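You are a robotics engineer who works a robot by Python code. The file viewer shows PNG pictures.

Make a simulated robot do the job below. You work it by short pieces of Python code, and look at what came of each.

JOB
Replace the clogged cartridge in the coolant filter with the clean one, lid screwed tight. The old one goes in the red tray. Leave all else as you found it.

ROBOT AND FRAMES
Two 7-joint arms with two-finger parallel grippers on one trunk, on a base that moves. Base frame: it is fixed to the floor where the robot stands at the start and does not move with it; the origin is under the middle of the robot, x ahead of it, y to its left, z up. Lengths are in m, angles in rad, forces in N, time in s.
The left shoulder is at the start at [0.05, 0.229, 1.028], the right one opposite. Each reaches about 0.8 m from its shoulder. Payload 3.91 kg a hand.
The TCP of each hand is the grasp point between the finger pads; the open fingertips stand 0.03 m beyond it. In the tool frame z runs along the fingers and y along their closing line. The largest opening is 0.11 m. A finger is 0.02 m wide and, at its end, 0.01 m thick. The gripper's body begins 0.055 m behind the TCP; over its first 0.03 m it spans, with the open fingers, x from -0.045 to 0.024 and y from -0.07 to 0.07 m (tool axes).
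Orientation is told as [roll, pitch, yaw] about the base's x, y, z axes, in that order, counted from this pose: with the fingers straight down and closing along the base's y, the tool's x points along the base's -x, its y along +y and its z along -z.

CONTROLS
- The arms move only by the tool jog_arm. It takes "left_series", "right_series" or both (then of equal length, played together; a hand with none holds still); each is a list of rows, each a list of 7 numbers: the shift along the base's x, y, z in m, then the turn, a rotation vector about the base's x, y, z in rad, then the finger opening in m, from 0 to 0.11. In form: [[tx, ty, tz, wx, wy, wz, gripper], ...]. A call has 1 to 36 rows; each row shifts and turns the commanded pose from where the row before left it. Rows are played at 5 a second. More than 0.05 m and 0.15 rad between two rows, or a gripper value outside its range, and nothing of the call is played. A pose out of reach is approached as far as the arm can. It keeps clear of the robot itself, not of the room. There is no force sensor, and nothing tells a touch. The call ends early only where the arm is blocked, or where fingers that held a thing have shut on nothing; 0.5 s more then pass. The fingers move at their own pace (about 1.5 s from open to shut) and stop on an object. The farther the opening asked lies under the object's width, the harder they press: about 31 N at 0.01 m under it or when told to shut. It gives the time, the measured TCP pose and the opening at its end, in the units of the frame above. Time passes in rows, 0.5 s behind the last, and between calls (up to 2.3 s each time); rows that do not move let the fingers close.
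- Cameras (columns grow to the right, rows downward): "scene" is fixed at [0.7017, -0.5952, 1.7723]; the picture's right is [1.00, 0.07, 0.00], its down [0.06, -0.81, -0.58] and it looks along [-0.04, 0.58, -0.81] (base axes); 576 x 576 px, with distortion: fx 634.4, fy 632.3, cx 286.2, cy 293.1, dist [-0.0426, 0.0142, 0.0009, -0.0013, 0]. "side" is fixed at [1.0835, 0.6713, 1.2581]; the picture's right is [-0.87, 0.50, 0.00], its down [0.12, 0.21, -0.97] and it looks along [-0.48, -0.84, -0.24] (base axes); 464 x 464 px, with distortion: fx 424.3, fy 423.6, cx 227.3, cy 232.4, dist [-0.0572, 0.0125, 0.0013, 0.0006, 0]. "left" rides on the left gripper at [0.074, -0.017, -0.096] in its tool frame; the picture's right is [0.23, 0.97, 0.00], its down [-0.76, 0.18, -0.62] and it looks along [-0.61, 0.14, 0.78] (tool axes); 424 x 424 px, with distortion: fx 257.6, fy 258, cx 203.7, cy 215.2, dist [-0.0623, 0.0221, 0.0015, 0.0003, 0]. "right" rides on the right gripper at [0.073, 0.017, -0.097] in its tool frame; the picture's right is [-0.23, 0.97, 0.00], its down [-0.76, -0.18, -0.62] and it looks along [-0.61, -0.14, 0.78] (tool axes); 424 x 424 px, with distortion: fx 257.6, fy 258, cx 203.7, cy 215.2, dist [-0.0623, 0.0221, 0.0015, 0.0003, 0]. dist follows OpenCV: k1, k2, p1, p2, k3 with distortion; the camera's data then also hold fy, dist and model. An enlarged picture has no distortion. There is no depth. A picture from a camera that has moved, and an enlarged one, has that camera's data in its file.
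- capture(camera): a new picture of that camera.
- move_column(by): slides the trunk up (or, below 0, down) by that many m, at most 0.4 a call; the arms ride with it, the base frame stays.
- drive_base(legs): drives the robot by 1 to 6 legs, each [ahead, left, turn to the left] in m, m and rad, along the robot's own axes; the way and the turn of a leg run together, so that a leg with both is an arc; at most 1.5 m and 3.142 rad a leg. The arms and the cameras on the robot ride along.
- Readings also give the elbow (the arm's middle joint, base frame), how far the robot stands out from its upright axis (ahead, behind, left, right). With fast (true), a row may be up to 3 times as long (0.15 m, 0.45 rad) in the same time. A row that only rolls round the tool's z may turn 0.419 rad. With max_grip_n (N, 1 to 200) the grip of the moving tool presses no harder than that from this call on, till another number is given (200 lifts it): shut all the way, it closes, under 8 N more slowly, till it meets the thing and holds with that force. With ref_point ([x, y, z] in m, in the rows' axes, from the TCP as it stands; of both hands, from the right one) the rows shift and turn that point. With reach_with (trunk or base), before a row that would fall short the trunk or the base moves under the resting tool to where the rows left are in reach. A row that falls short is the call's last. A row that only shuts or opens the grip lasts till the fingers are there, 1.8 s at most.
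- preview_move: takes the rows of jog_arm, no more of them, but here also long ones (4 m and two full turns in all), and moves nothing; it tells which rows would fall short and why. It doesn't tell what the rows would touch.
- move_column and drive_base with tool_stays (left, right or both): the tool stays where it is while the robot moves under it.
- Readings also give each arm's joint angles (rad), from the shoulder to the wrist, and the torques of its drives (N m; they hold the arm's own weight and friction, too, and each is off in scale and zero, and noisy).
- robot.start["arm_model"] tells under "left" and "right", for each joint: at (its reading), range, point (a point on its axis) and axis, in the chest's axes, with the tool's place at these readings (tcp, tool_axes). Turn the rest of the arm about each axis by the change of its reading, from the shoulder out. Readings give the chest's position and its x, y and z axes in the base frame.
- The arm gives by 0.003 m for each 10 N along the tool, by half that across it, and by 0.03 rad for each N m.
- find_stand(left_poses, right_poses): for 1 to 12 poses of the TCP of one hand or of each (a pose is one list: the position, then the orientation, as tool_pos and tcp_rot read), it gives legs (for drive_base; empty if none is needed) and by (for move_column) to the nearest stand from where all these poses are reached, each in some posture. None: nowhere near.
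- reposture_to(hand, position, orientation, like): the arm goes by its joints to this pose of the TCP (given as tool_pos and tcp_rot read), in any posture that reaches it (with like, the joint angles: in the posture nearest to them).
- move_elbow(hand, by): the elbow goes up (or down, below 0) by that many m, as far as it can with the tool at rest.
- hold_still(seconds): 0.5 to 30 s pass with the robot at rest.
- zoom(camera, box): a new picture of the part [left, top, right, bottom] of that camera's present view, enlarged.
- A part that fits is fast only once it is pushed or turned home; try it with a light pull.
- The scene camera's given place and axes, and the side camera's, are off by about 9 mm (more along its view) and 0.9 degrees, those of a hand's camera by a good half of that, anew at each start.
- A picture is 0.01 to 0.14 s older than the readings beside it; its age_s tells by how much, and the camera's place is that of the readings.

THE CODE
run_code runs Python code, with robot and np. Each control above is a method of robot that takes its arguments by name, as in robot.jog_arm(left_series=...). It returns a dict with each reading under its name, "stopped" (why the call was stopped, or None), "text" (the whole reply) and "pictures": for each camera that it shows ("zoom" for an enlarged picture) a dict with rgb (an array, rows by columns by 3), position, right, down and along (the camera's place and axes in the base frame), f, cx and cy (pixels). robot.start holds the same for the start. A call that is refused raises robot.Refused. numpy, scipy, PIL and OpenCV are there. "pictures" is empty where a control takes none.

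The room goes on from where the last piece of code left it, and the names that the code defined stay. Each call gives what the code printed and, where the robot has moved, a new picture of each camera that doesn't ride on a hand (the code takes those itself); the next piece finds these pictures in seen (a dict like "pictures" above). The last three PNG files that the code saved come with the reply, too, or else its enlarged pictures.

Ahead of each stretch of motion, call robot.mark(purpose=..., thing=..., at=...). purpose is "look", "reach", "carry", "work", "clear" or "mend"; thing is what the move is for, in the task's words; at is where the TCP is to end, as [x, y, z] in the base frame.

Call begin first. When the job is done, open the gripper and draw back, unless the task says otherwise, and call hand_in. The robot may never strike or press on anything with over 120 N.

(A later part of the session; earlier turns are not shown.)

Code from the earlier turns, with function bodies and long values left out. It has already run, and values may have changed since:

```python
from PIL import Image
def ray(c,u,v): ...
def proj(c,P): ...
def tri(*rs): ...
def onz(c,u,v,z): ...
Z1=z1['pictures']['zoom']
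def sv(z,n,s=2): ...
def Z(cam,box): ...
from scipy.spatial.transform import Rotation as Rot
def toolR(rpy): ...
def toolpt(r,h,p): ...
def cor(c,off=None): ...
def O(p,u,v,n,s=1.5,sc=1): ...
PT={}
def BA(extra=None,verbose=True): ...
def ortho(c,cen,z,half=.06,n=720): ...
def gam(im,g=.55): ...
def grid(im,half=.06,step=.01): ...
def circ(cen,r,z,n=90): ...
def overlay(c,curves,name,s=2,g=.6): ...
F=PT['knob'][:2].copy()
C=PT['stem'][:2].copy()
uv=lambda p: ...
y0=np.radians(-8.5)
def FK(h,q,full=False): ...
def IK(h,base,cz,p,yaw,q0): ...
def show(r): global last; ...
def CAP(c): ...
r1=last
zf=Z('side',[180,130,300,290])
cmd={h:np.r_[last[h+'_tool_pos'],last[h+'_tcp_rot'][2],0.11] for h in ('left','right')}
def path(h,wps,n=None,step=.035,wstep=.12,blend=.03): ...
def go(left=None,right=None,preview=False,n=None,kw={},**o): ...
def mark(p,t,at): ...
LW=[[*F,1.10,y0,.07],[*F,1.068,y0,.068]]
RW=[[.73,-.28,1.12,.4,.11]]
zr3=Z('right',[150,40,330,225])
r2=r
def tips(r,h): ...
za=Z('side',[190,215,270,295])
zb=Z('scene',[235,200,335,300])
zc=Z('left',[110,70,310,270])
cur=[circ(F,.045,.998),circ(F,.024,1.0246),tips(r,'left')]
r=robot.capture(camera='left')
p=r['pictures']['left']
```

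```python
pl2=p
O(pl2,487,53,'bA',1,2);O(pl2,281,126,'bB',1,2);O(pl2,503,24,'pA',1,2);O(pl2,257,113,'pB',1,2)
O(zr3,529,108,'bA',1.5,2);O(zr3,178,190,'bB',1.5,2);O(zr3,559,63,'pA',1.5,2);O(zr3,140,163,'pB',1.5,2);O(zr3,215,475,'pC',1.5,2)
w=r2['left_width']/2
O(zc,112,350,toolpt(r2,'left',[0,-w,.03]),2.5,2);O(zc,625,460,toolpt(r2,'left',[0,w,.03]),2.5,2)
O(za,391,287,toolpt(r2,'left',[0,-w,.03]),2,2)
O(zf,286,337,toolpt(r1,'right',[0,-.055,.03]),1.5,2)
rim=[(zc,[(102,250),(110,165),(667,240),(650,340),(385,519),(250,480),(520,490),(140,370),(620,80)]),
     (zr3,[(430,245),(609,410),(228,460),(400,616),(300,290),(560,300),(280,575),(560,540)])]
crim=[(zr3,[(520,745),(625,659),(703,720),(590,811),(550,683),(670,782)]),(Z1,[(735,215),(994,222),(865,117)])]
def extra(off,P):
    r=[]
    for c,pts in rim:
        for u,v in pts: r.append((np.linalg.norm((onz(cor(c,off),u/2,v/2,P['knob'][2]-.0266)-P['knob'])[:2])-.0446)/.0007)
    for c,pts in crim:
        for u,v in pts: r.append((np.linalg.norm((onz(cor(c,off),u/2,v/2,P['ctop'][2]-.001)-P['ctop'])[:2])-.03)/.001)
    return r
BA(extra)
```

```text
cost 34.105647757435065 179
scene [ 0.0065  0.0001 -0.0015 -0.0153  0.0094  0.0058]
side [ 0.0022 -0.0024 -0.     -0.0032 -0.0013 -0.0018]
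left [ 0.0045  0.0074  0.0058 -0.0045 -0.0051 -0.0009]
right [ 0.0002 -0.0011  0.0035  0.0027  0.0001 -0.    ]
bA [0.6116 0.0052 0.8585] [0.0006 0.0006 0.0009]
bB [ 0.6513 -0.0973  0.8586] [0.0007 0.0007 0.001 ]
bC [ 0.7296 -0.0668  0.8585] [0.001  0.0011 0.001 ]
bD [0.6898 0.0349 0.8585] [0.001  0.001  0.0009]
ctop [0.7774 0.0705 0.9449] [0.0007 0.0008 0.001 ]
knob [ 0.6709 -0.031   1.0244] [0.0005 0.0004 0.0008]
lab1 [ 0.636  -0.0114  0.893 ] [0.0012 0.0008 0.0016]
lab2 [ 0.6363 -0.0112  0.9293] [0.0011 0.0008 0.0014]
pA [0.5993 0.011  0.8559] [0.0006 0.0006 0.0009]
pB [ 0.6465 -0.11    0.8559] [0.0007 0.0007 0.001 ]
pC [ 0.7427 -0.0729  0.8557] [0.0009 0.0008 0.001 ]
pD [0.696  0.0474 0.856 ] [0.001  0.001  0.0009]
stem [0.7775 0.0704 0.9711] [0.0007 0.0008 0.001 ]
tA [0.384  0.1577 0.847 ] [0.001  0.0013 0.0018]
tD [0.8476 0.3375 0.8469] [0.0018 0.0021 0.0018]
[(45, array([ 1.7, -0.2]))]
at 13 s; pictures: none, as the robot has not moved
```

```python
F=PT['knob'][:2].copy();C=PT['stem'][:2].copy()
mark('reach','lid of the coolant filter',[*F,1.034])
r=go([[.6694,-.0294,1.0368,y0,.056]],n=4)
e=np.array(r['left_tool_pos'])-[*F,1.0345];print(e)
def grip(h,w,**k):
    r=robot.jog_arm(**{h+'_series':[[0,0,0,0,0,0,w]]},**k);cmd[h][4]=w;show(r);return r
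if np.abs(e).max()<.0016:
    r=grip('left',0.)
za0=Z('side',[190,230,270,310]);zc0=Z('left',[90,70,330,310])
cur=[circ(F,.045,.998),circ(F,.045,.954)]
overlay(za0,cur,'a');overlay(zc0,[],'b')
```

```text
t 14.1 stopped None
left [0.6703, -0.029, 1.0345] [0.001, 0.006, -0.149] 0.0576 q [1.906, -0.058, -1.932, 1.37, -1.148, 1.292, -2.381] tau [14.13, 2.71, 5.78, -1.54, 0.05, 0.0, 0.04] el [0.4805, 0.1884, 1.3011]
right [0.7312, -0.2807, 1.1201] [-0.001, -0.001, 0.397] 0.1098 q [1.988, 1.239, -1.716, 1.944, -1.353, 1.752, -2.424] tau [7.51, -1.75, 5.28, -1.0, 0.07, 0.16, 0.02] el [0.5827, -0.5333, 1.251]
[0.2366, -0.1268, 0.398] [0.2359, -0.1227, 1.2067]
[-0.0006  0.002   0.    ]
at 14 s; pictures: scene, side, a.png, b.png
```

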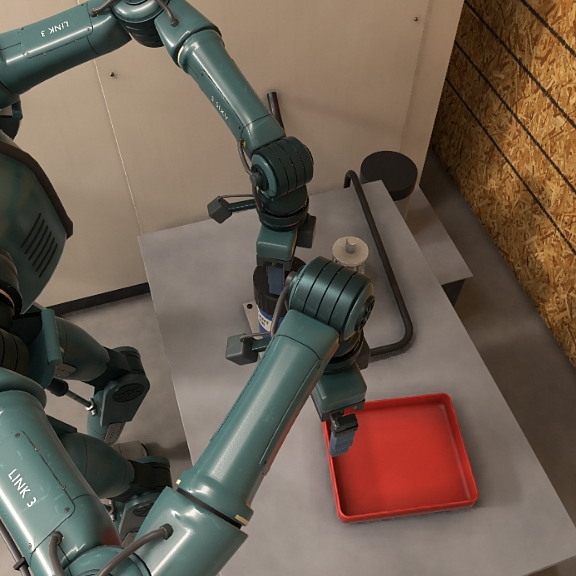

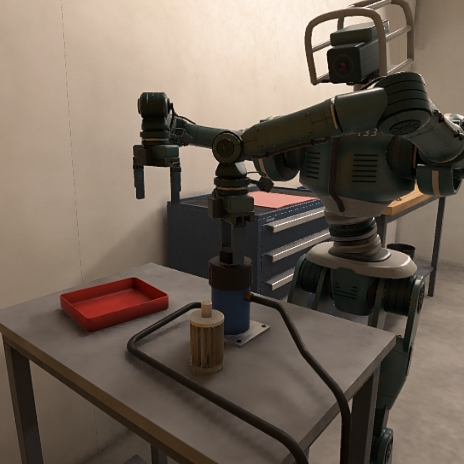

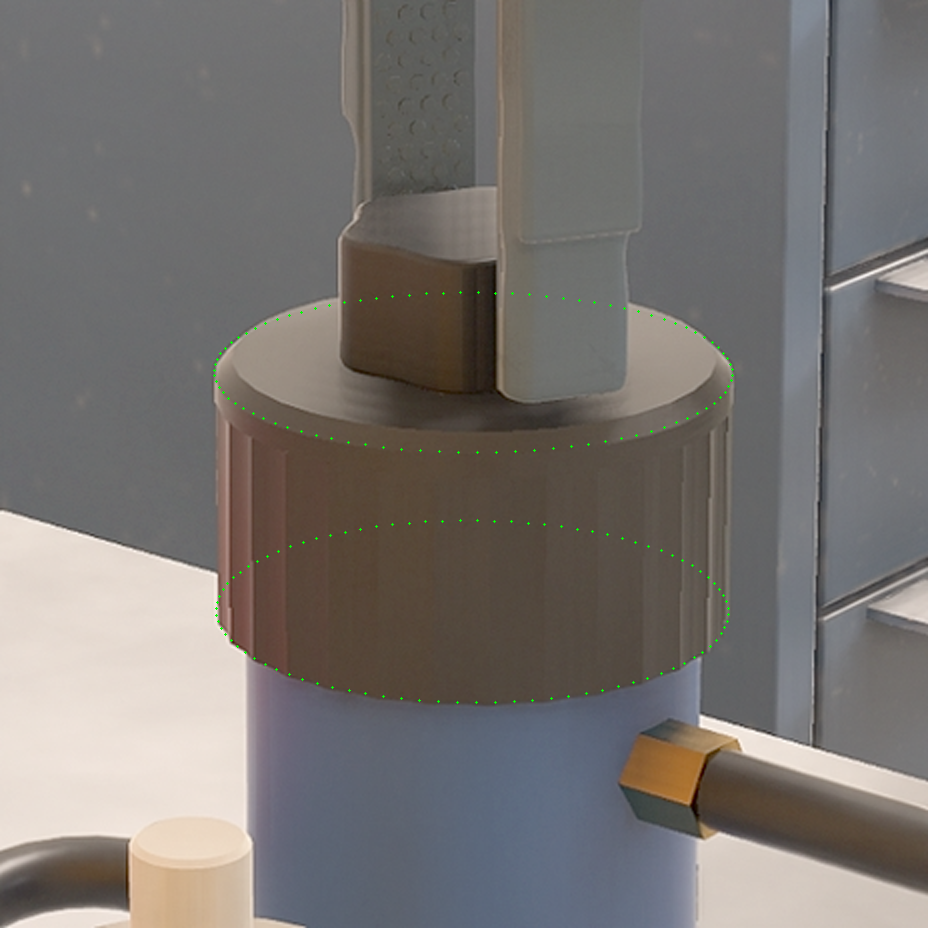

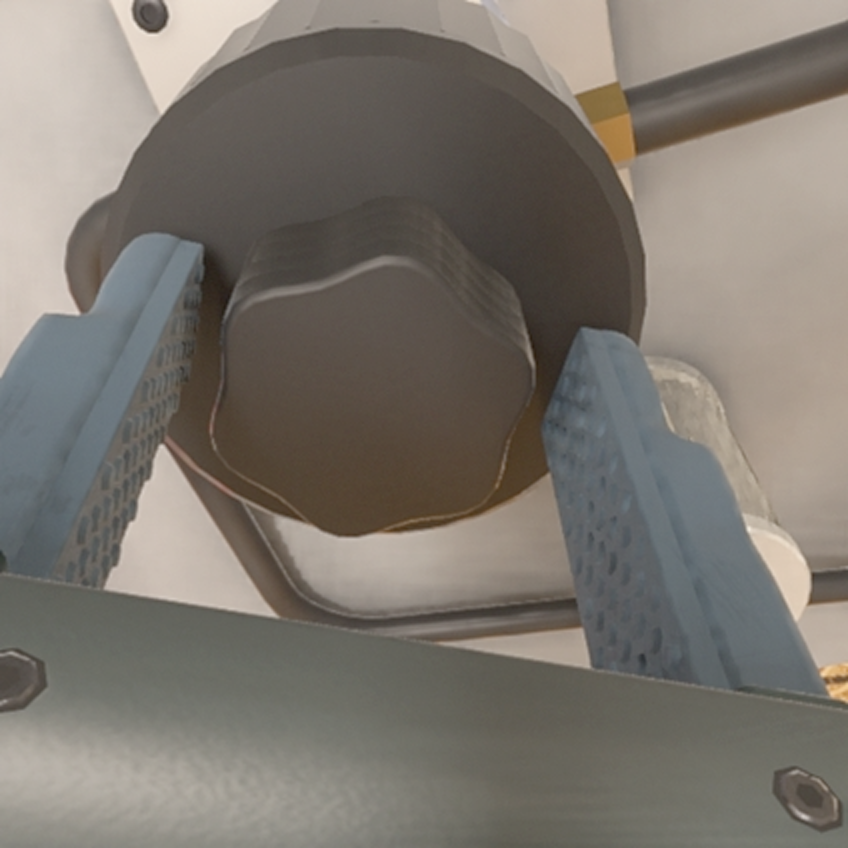

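```python
r=robot.jog_arm(left_series=[[.0004,-.0016,0,0,0,0,.05],[0,0,0,0,0,0,0.]]);cmd['left']+= [.0004,-.0016,0,0,0];cmd['left'][4]=0;show(r);rg=r
G0=cmd['left'].copy()
za0=Z('side',[190,230,270,310]);zc0=Z('left',[90,70,330,310])
overlay(zc0,[],'a')
if .036<r['left_width']<.05:
    mark('work','lid of the coolant filter',[*F,1.036])
    r=go([G0+[0,0,.001,1.57,0]],wstep=.2)
    za1=Z('side',[190,230,270,310]);zc1=Z('left',[90,70,330,310])
    overlay(zc1,[],'b');overlay(za1,cur,'c')
```

```text
t 15.2 stopped None
left [0.6704, -0.0311, 1.035] [0.001, 0.004, -0.149] 0.0434 q [1.904, -0.061, -1.93, 1.368, -1.148, 1.292, -2.379] tau [13.78, 2.26, 6.06, -1.93, 0.26, 0.11, -0.06] el [0.4805, 0.1867, 1.3003]
right [0.7312, -0.2808, 1.1201] [0.001, -0.001, 0.397] 0.1098 q [1.988, 1.239, -1.716, 1.944, -1.353, 1.752, -2.424] tau [8.0, -2.19, 5.25, -0.75, 0.03, 0.13, -0.01] el [0.5827, -0.5333, 1.251]
[0.2366, -0.1268, 0.398] [0.2359, -0.1227, 1.2067]
t 17.9 stopped None
left [0.6705, -0.0331, 1.0354] [0.0, 0.005, 1.422] 0.0434 q [2.051, -0.127, -2.112, 1.372, -0.923, 1.148, -0.894] tau [15.33, 5.69, 3.85, -2.29, -0.08, 1.14, 0.05] el [0.4707, 0.1616, 1.339]
right [0.7298, -0.2811, 1.1206] [0.001, -0.001, 0.397] 0.1098 q [1.99, 1.237, -1.716, 1.943, -1.351, 1.754, -2.424] tau [8.1, -2.23, 5.44, -0.58, 0.07, 0.14, 0.03] el [0.5774, -0.5388, 1.2488]
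[0.2366, -0.1268, 0.398] [0.2363, -0.1225, 1.2051]
at 18 s; pictures: scene, side, a.png, b.png, c.png
```

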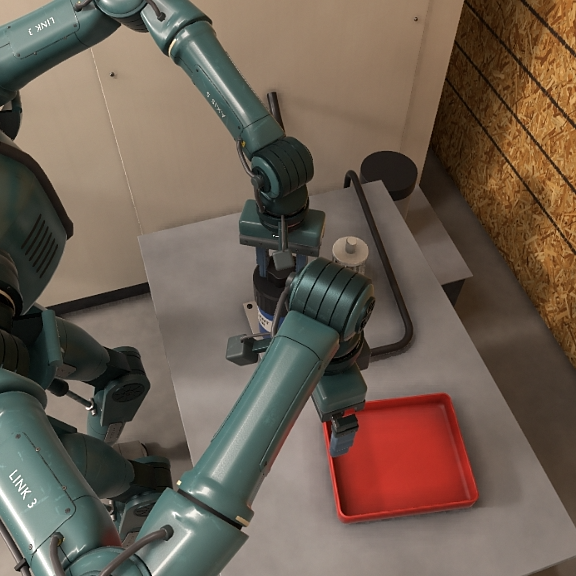

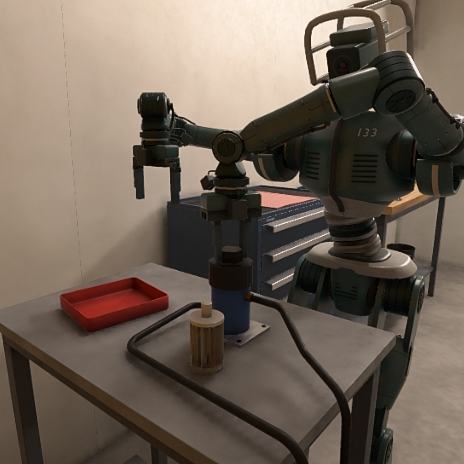

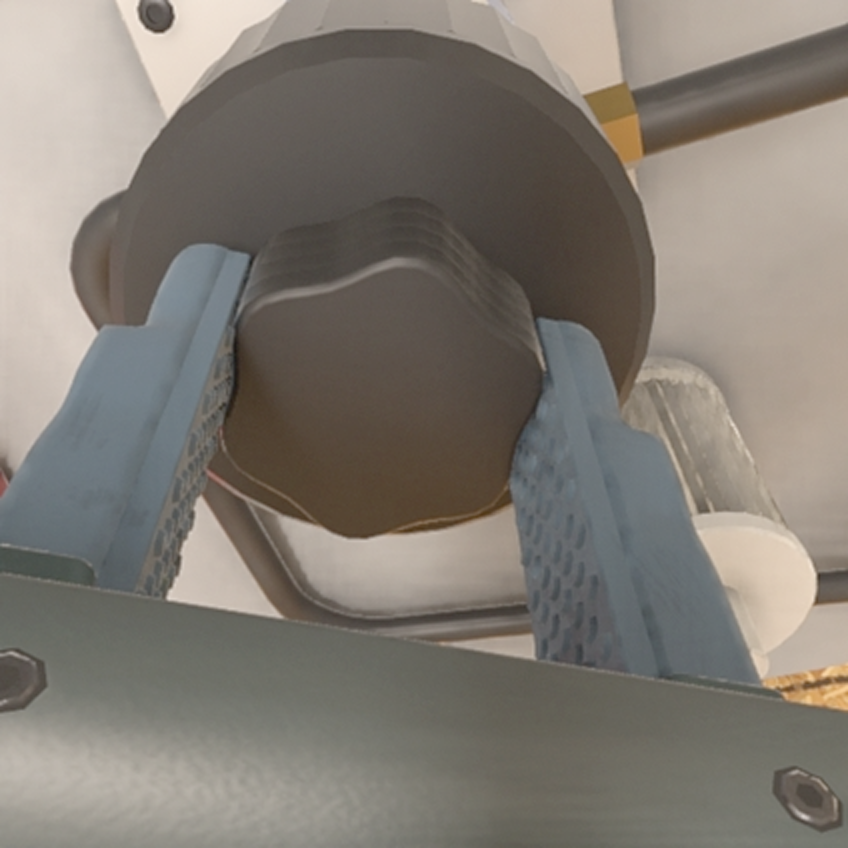

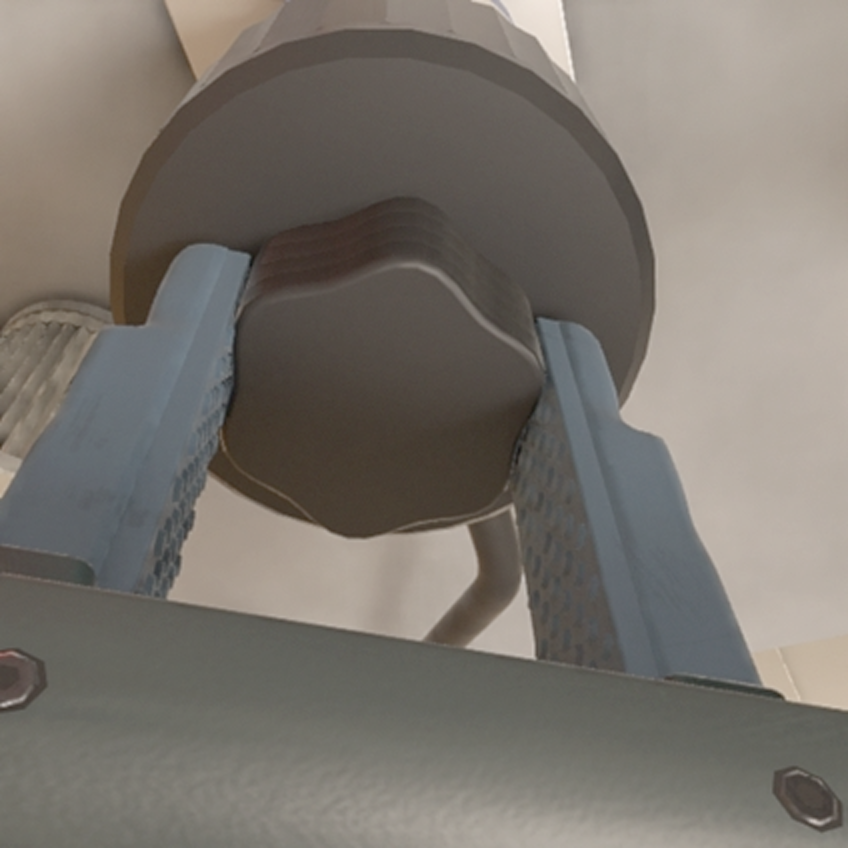

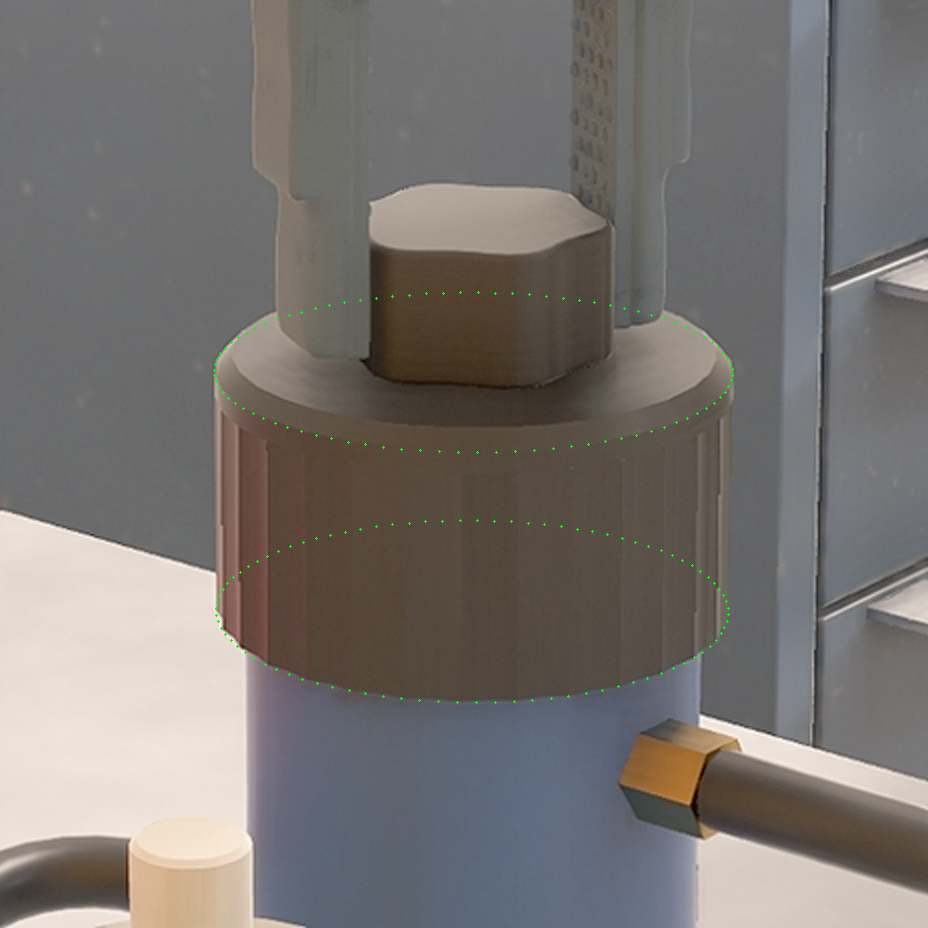

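```python
def jac(h,r):
    q=np.array(r[h+'_joint angles']);P,R=FK(h,q);Rb=np.array(r['chest axes']).T;J=np.zeros((6,7))
    for i in range(7):
        d=q.copy();d[i]+=1e-5;P2,R2=FK(h,d)
        J[:3,i]=Rb@(P2-P)/1e-5;J[3:,i]=Rb@Rot.from_matrix(R2@np.linalg.inv(R)).as_rotvec()/1e-5
    return J
def force(h,r,ref):
    J=jac(h,r);dt=np.array(r[h+'_joint torques'])-ref[h+'_joint torques'];w=1/np.array([.4,.4,.25,.25,.08,.08,.04])
    return np.linalg.lstsq((J[:3].T)*w[:,None],dt*w,rcond=None)[0]
print('force by hand',force('left',r,rg))
def edge(z,u0,u1,v0,v1):
    g=z['rgb'].astype(float);b=(g[...,2]-g[...,0])[v0:v1,u0:u1].mean(1);d=np.clip(np.diff(b),0,None);i=d.argmax();k=np.arange(i-3,i+4)
    return v0+.5+(k*d[k]).sum()/d[k].sum()
ppm=(proj(cor(za0),[F[0]+.023,F[1]+.039,.954])-proj(cor(za0),[F[0]+.023,F[1]+.039,.955]))[0,1]
rise=lambda z:(edge(za0,200,275,250,375)-edge(z,200,275,250,375))/ppm
print(ppm,rise(za1))
```

```text
force by hand [-1.8192  6.4286  2.6805]
2.8064298282983486 0.7836822842849823
at 18 s; pictures: none, as the robot has not moved
```

```python
mark('work','lid of the coolant filter',[*F,1.039])
LW=[[.6712,-.0322,G0[2]+.0024,y0+3.14,0],[.6712,-.0312,G0[2]+.0042,y0+4.95,0]]
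r=go(LW,wstep=.25,blend=0.0001)
print('force',force('left',r,rg))
za2=Z('side',[190,230,270,310]);zc2=Z('left',[90,70,330,310])
print('rise',rise(za2),'thread would give',4.95/2/np.pi*3)
overlay(zc2,[],'b');overlay(za2,cur,'c')
```

```text
t 21.4 stopped None
left [0.6713, -0.0295, 1.0376] [-0.001, 0.003, -1.477] 0.0434 q [2.101, -0.162, -2.182, 1.365, -0.833, 1.11, 2.443] tau [15.51, 3.12, 6.54, -3.68, 0.76, -0.64, 0.05] el [0.4656, 0.1479, 1.3521]
right [0.7296, -0.2802, 1.1207] [-0.001, -0.001, 0.397] 0.1098 q [1.988, 1.239, -1.716, 1.944, -1.353, 1.752, -2.424] tau [7.48, -1.6, 5.22, -0.68, 0.05, 0.13, 0.04] el [0.5832, -0.5355, 1.2499]
[0.2365, -0.1268, 0.398] [0.2354, -0.1207, 1.2067]
force [ 2.047  -2.7972  3.1444]
rise 2.4613880551191047 thread would give 2.363450904914646
at 21 s; pictures: scene, side, b.png, c.png
```

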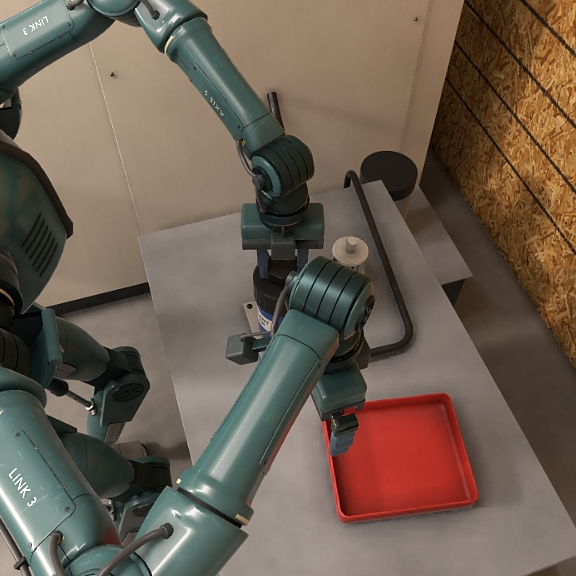

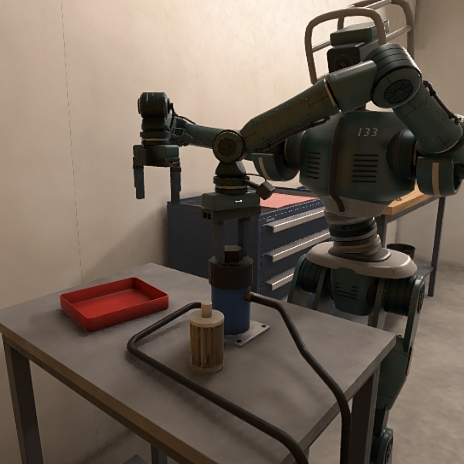

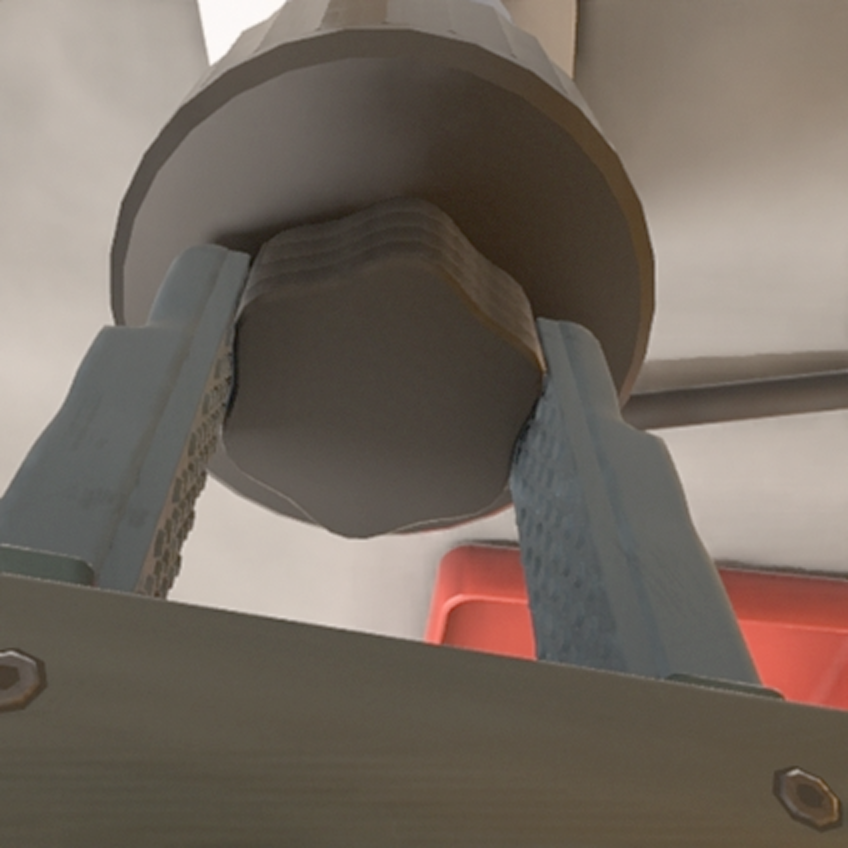

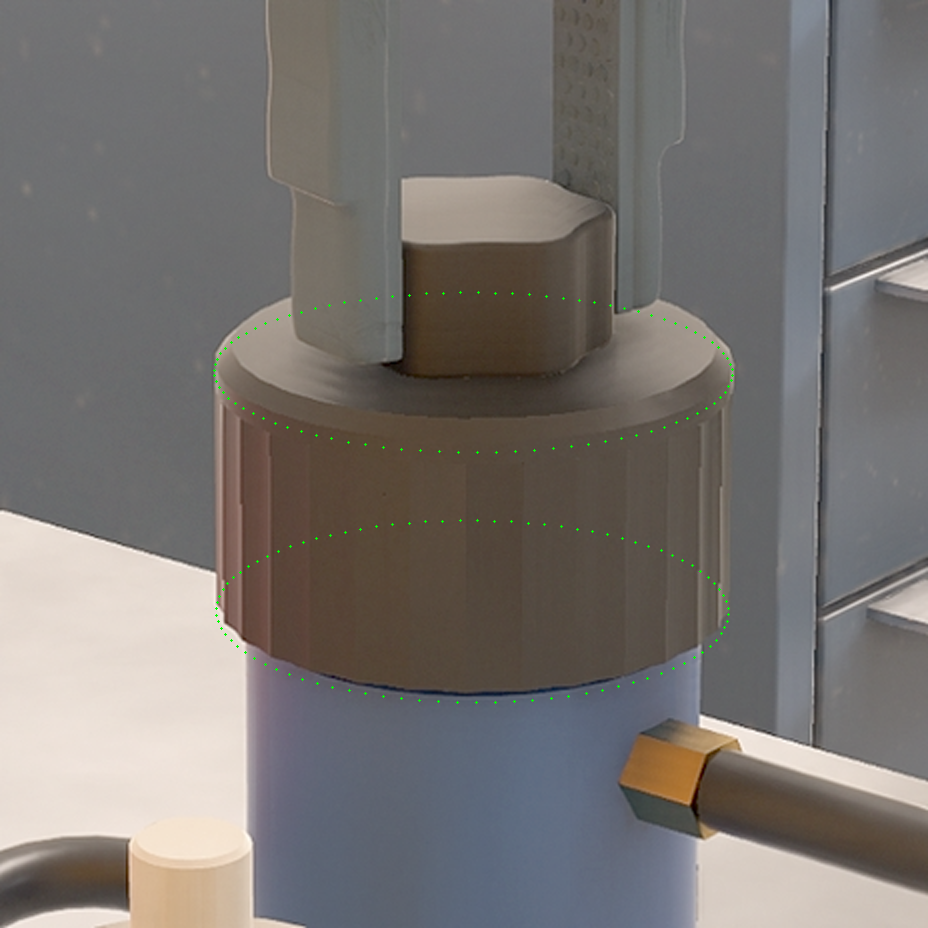

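```python
r3=r
r=go([[.6706,-.0306,G0[2]+.0062,y0+5.40,0]],wstep=.2)
print('force',force('left',r,rg))
za3=Z('side',[190,230,270,310]);zc3=Z('left',[90,70,330,310])
print('rise',rise(za3),'thread would give',5.4/2/np.pi*3.12)
overlay(zc3,[],'b');overlay(za3,cur,'c')
```

```text
t 22.6 stopped None
left [0.6708, -0.0297, 1.0378] [-0.001, 0.006, -1.034] 0.0434 q [2.152, -0.197, -2.246, 1.368, -0.735, 1.068, 2.836] tau [18.17, 5.38, 5.87, -5.99, 0.08, 0.16, 0.05] el [0.459, 0.1372, 1.362]
right [0.73, -0.2803, 1.1206] [-0.001, -0.001, 0.397] 0.1098 q [1.988, 1.239, -1.716, 1.944, -1.351, 1.752, -2.424] tau [7.8, -2.23, 5.15, -0.59, 0.0, 0.1, 0.0] el [0.5832, -0.5355, 1.2499]
[0.2366, -0.1268, 0.398] [0.2358, -0.1207, 1.2067]
force [ 2.0542  2.6043 10.7916]
rise 2.5722795075385365 thread would give 2.681442481212253
at 23 s; pictures: scene, side, b.png, c.png
```

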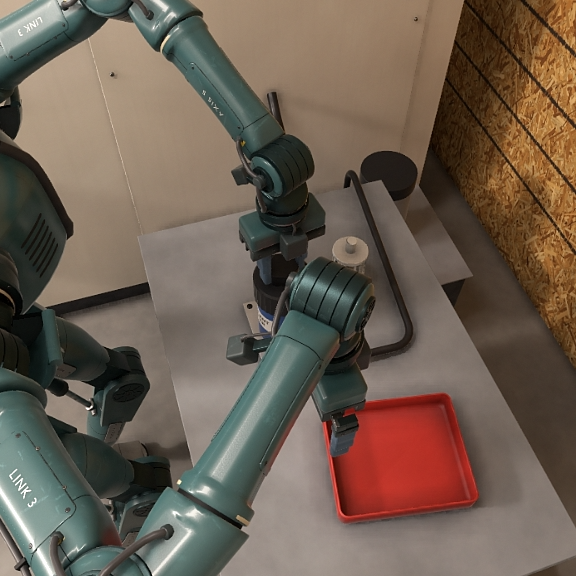

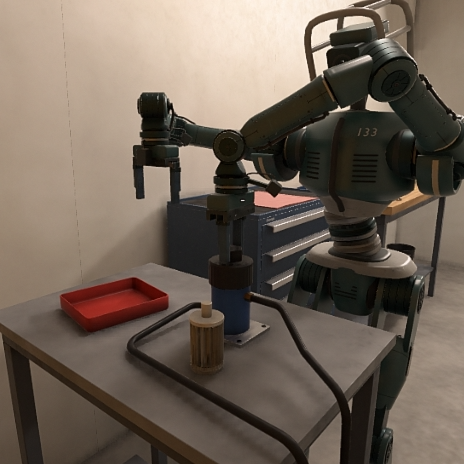

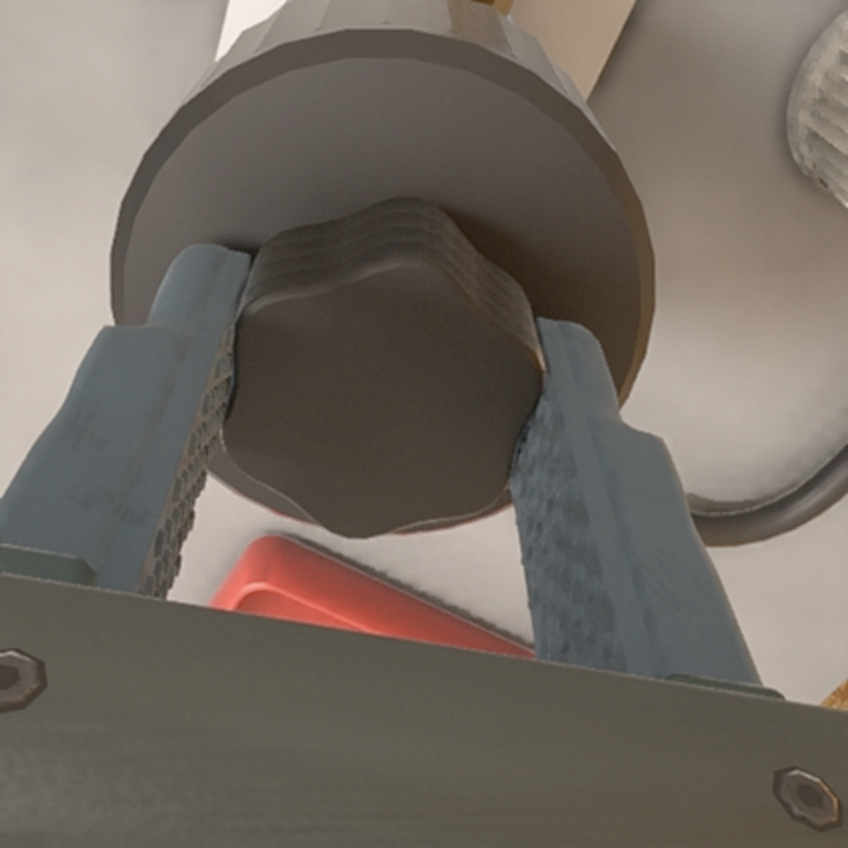

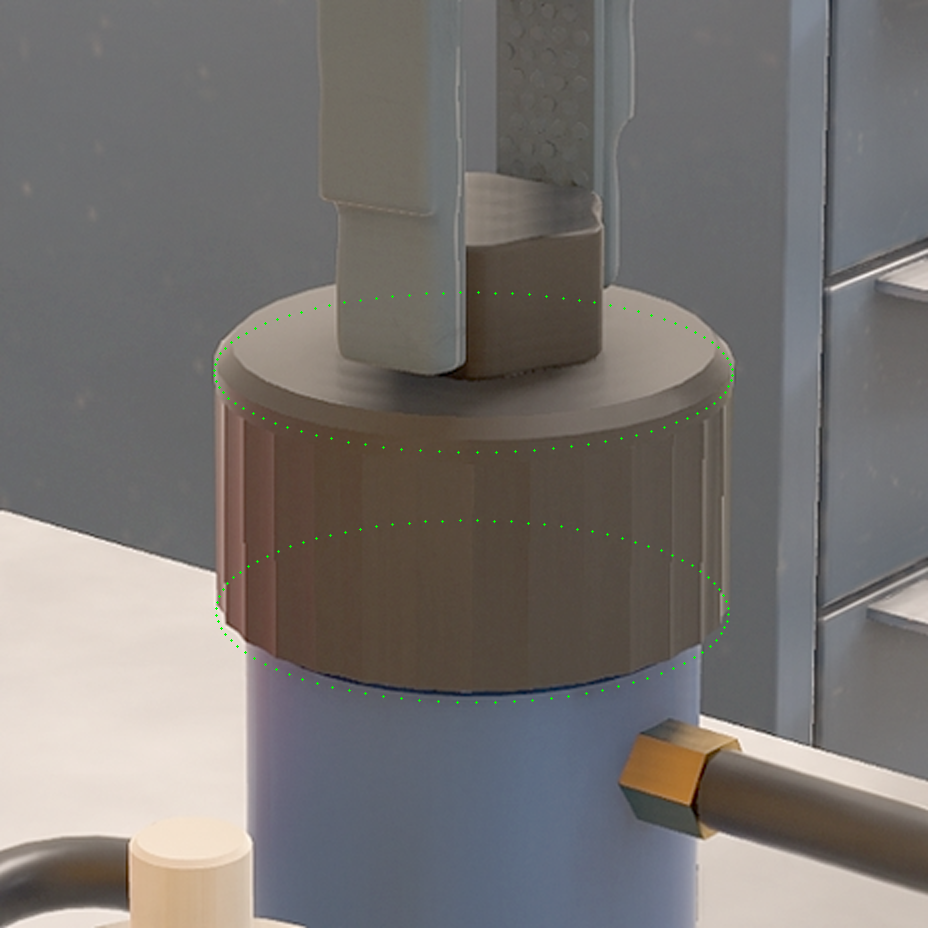

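```python
r4=r
mark('reach','lid of the coolant filter',[*F,1.0376])
r=go([[.6707,-.0313,G0[2]+.0026,y0+5.40,0.066]],n=1)
if r['left_width']<.058: r=grip('left',.066)
W=cmd['left'].copy();W[3]-=5*np.pi/3
r=go([W],wstep=.4)
zc4=Z('left',[90,70,330,310]);za4=Z('side',[190,230,270,310])
overlay(zc4,[tips(r,'left'),circ(F,.024,1.027),circ(F,.0446,1.0004)],'b');overlay(za4,cur,'c');print(rise(za4))
```

```text
t 23.6 stopped None
left [0.6715, -0.031, 1.038] [0.005, -0.003, -1.034] 0.0663 q [2.152, -0.195, -2.246, 1.367, -0.737, 1.063, 2.84] tau [13.62, 4.5, 4.14, -3.28, 0.05, 0.02, -0.04] el [0.4607, 0.1386, 1.361]
right [0.7294, -0.2805, 1.1206] [-0.001, -0.001, 0.397] 0.1098 q [1.988, 1.239, -1.717, 1.944, -1.353, 1.752, -2.424] tau [7.75, -1.8, 5.46, -0.93, 0.03, 0.12, 0.01] el [0.5832, -0.5355, 1.2499]
[0.2366, -0.1268, 0.398] [0.2352, -0.121, 1.2068]
t 27.1 stopped None
left [0.6711, -0.0314, 1.0374] [0.0, -0.001, 0.013] 0.0663 q [1.745, -0.019, -1.717, 1.367, -1.372, 1.463, -2.159] tau [14.31, 1.86, 6.73, -0.35, 0.18, -0.04, -0.07] el [0.4828, 0.203, 1.256]
right [0.7294, -0.2804, 1.1207] [-0.001, -0.001, 0.397] 0.1098 q [1.988, 1.239, -1.716, 1.944, -1.353, 1.752, -2.424] tau [7.82, -1.53, 5.38, -0.64, 0.05, 0.13, 0.02] el [0.5832, -0.5355, 1.2499]
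[0.2366, -0.1268, 0.398] [0.2352, -0.1209, 1.2067]
2.5664603653173175
at 27 s; pictures: scene, side, b.png, c.png
```

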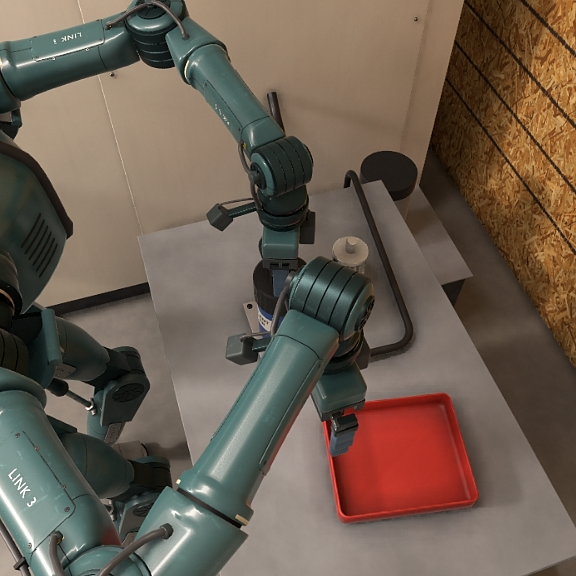

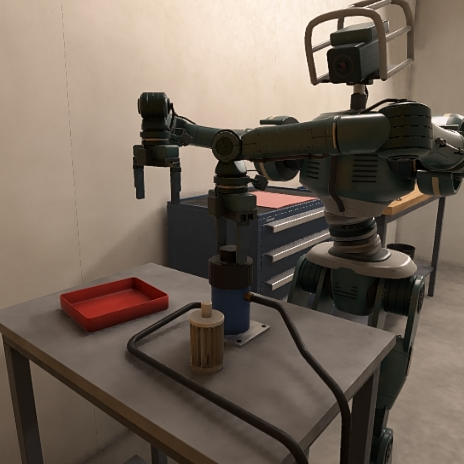

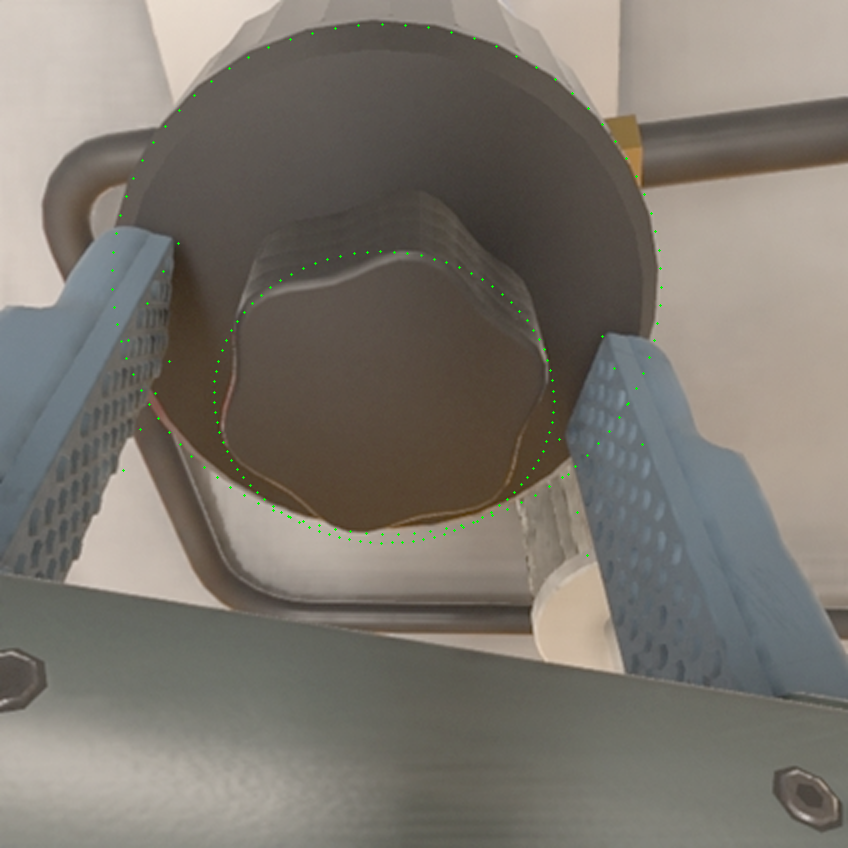

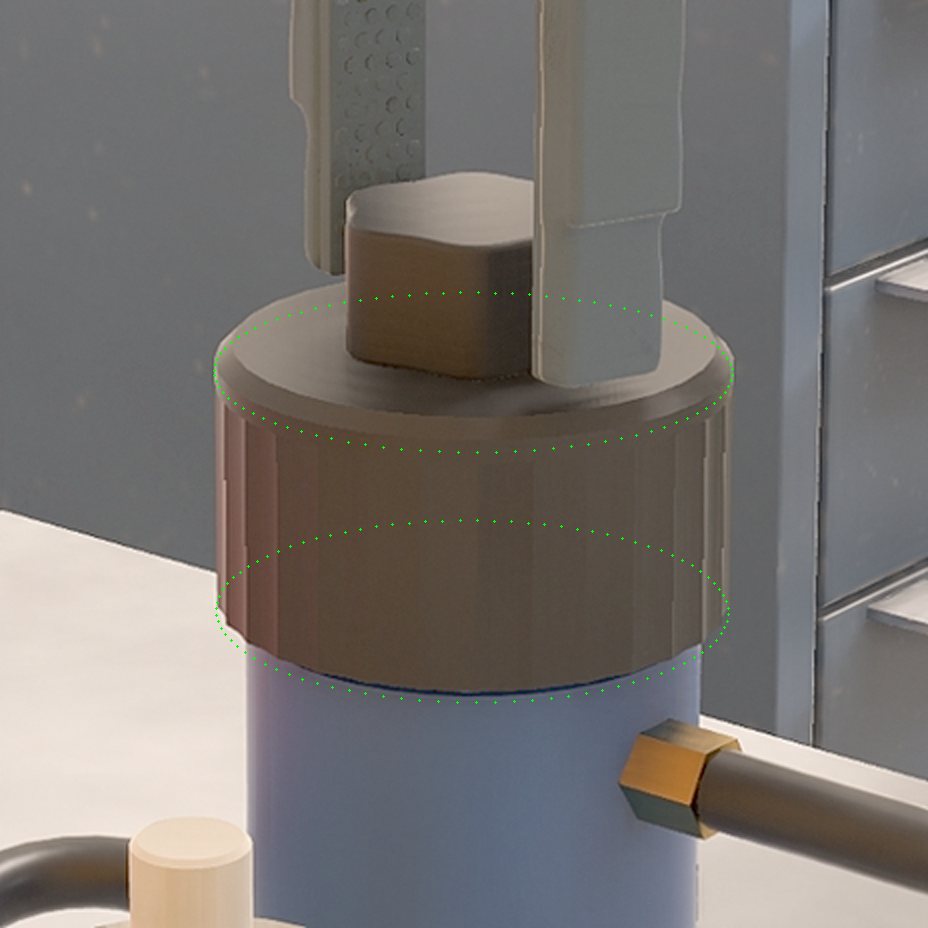

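```python
rg2=grip('left',0.);G1=cmd['left'].copy();zc5=Z('left',[90,70,330,310])
mark('work','lid of the coolant filter',[*F,1.041])
r=go([G1+[0,0,.0013+.0028,2.75,0]],wstep=.25)
print('force',force('left',r,rg))
za6=Z('side',[190,230,270,310]);zc6=Z('left',[90,70,330,310])
print('rise',rise(za6),'thread would give',(5.4+2.75)/2/np.pi*3.0)
overlay(zc6,[],'b');overlay(za6,cur,'c')
```

```text
t 28.3 stopped None
left [0.671, -0.0312, 1.0374] [0.002, -0.001, 0.013] 0.0435 q [1.745, -0.019, -1.717, 1.367, -1.372, 1.464, -2.159] tau [14.58, 0.42, 6.96, -0.19, 0.25, -0.43, 0.05] el [0.4828, 0.203, 1.256]
right [0.7294, -0.2802, 1.1208] [-0.001, -0.001, 0.397] 0.1098 q [1.988, 1.239, -1.716, 1.944, -1.353, 1.752, -2.424] tau [7.89, -1.99, 5.27, -0.6, 0.07, 0.09, 0.01] el [0.5832, -0.5355, 1.2499]
[0.2366, -0.1268, 0.398] [0.2352, -0.1207, 1.2067]
t 31.5 stopped None
left [0.6714, -0.032, 1.0395] [0.003, -0.002, 2.77] 0.0435 q [1.901, -0.059, -1.913, 1.36, -1.155, 1.307, 0.538] tau [17.12, 2.94, 7.0, -3.22, -0.32, -0.26, 0.03] el [0.4806, 0.1902, 1.3008]
right [0.7294, -0.2805, 1.1208] [-0.001, -0.001, 0.397] 0.1098 q [1.988, 1.239, -1.716, 1.944, -1.353, 1.752, -2.424] tau [7.8, -1.77, 5.15, -0.81, 0.02, 0.12, 0.04] el [0.5832, -0.5355, 1.2499]
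[0.2366, -0.1268, 0.398] [0.2352, -0.121, 1.2069]
force [3.4275 0.3597 4.7737]
rise 2.6902535480920373 thread would give 3.8913383585968413
at 31 s; pictures: scene, side, b.png, c.png
```

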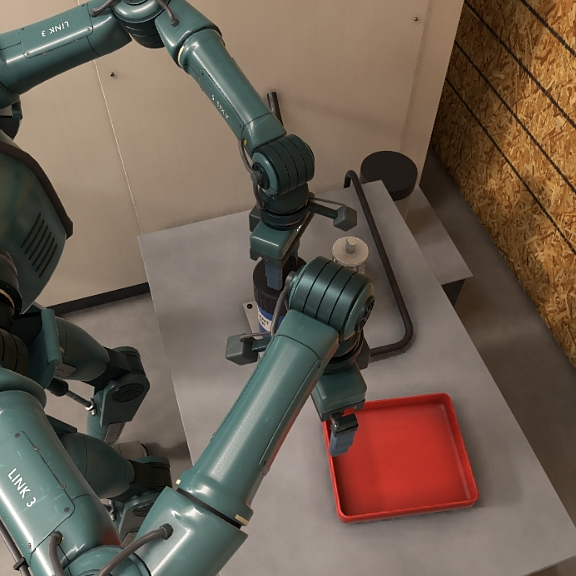

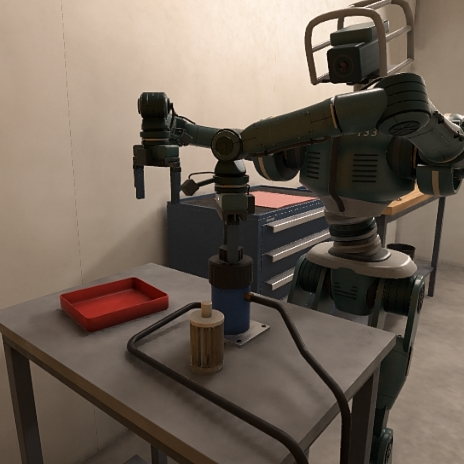

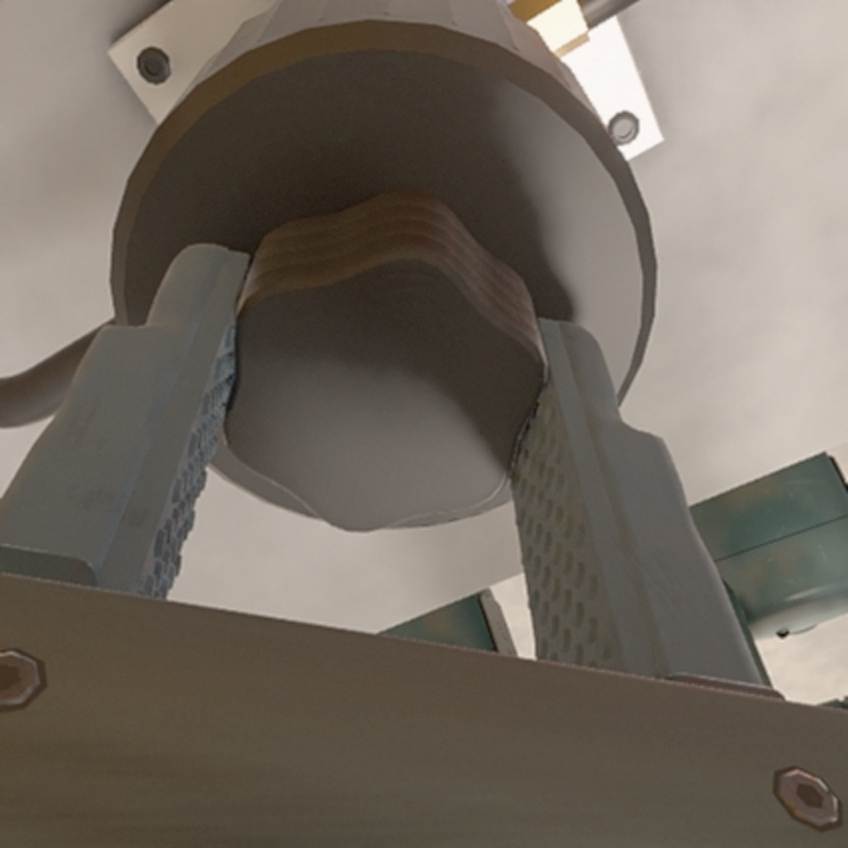

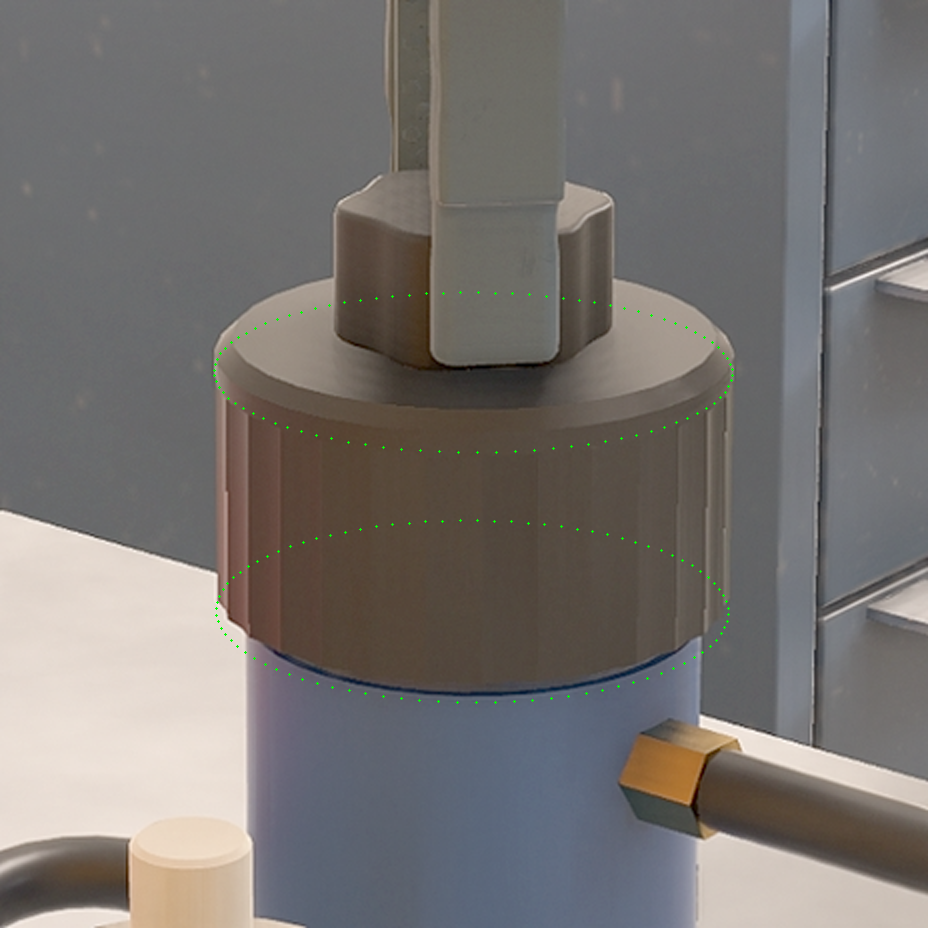

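```python
def edge2(z,u0,u1,v0,v1,sg):
    g=z['rgb'].astype(float)[...,0];out=[]
    for u in range(u0,u1,2):
        b=g[v0:v1,u:u+2].mean(1);d=np.clip(sg*np.diff(b),0,None);i=d[2:-2].argmax()+2;k=np.arange(i-2,i+3)
        out.append(v0+.5+(k*d[k]).sum()/d[k].sum())
    return np.mean(out)
def rise2(z):
    return [round((edge2(za0,*a)-edge2(z,*a))/k,2) for a,k in (((170,230,185,218,-1),2.9),((135,160,125,170,1),2.75))]
for z,a in ((za1,1.57),(za2,4.95),(za3,5.4),(za4,5.4),(za6,8.15)): print(rise2(z),round(a/2/np.pi*3,2))
```

```text
[np.float64(2.41), np.float64(2.42)] 0.75
[np.float64(0.97), np.float64(1.22)] 2.36
[np.float64(0.49), np.float64(2.5)] 2.58
[np.float64(-0.9), np.float64(2.55)] 2.58
[np.float64(-2.16), np.float64(3.78)] 3.89
at 31 s; pictures: none, as the robot has not moved
```

```python
r6=r
r=go([G1+[0,0,.0024+.0035,5.15,0]],wstep=.25)
print('force',force('left',r,rg))
za7=Z('side',[190,230,270,310]);zc7=Z('left',[90,70,330,310])
print('rise',rise2(za7),'thread would give',(5.4+5.15)/2/np.pi*3.0)
overlay(za7,cur,'c')
def strip(zs,name='b'):
    Image.fromarray(gam(np.hstack([z['rgb'][75:365,100:190] for z in zs]),.55)).resize((270*len(zs),870),Image.BICUBIC).save(name+'.png')
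strip([za0,za3,za6,za7])
```

```text
t 34.2 stopped None
left [0.6707, -0.0306, 1.0399] [0.003, -0.001, -1.118] 0.0435 q [2.131, -0.175, -2.208, 1.37, -0.785, 1.089, 2.782] tau [16.46, 4.27, 6.49, -6.26, 0.15, -0.75, 0.03] el [0.4632, 0.1456, 1.3584]
right [0.7297, -0.2801, 1.1207] [-0.001, -0.001, 0.397] 0.1098 q [1.988, 1.237, -1.716, 1.944, -1.351, 1.752, -2.424] tau [7.86, -1.79, 5.34, -0.86, 0.03, 0.16, 0.0] el [0.5832, -0.5355, 1.2499]
[0.2366, -0.1268, 0.398] [0.2355, -0.1206, 1.2065]
force [ 5.3839 -0.9406  6.4849]
rise [np.float64(-0.43), np.float64(4.9)] thread would give 5.037253948858488
at 34 s; pictures: scene, side, c.png, b.png
```

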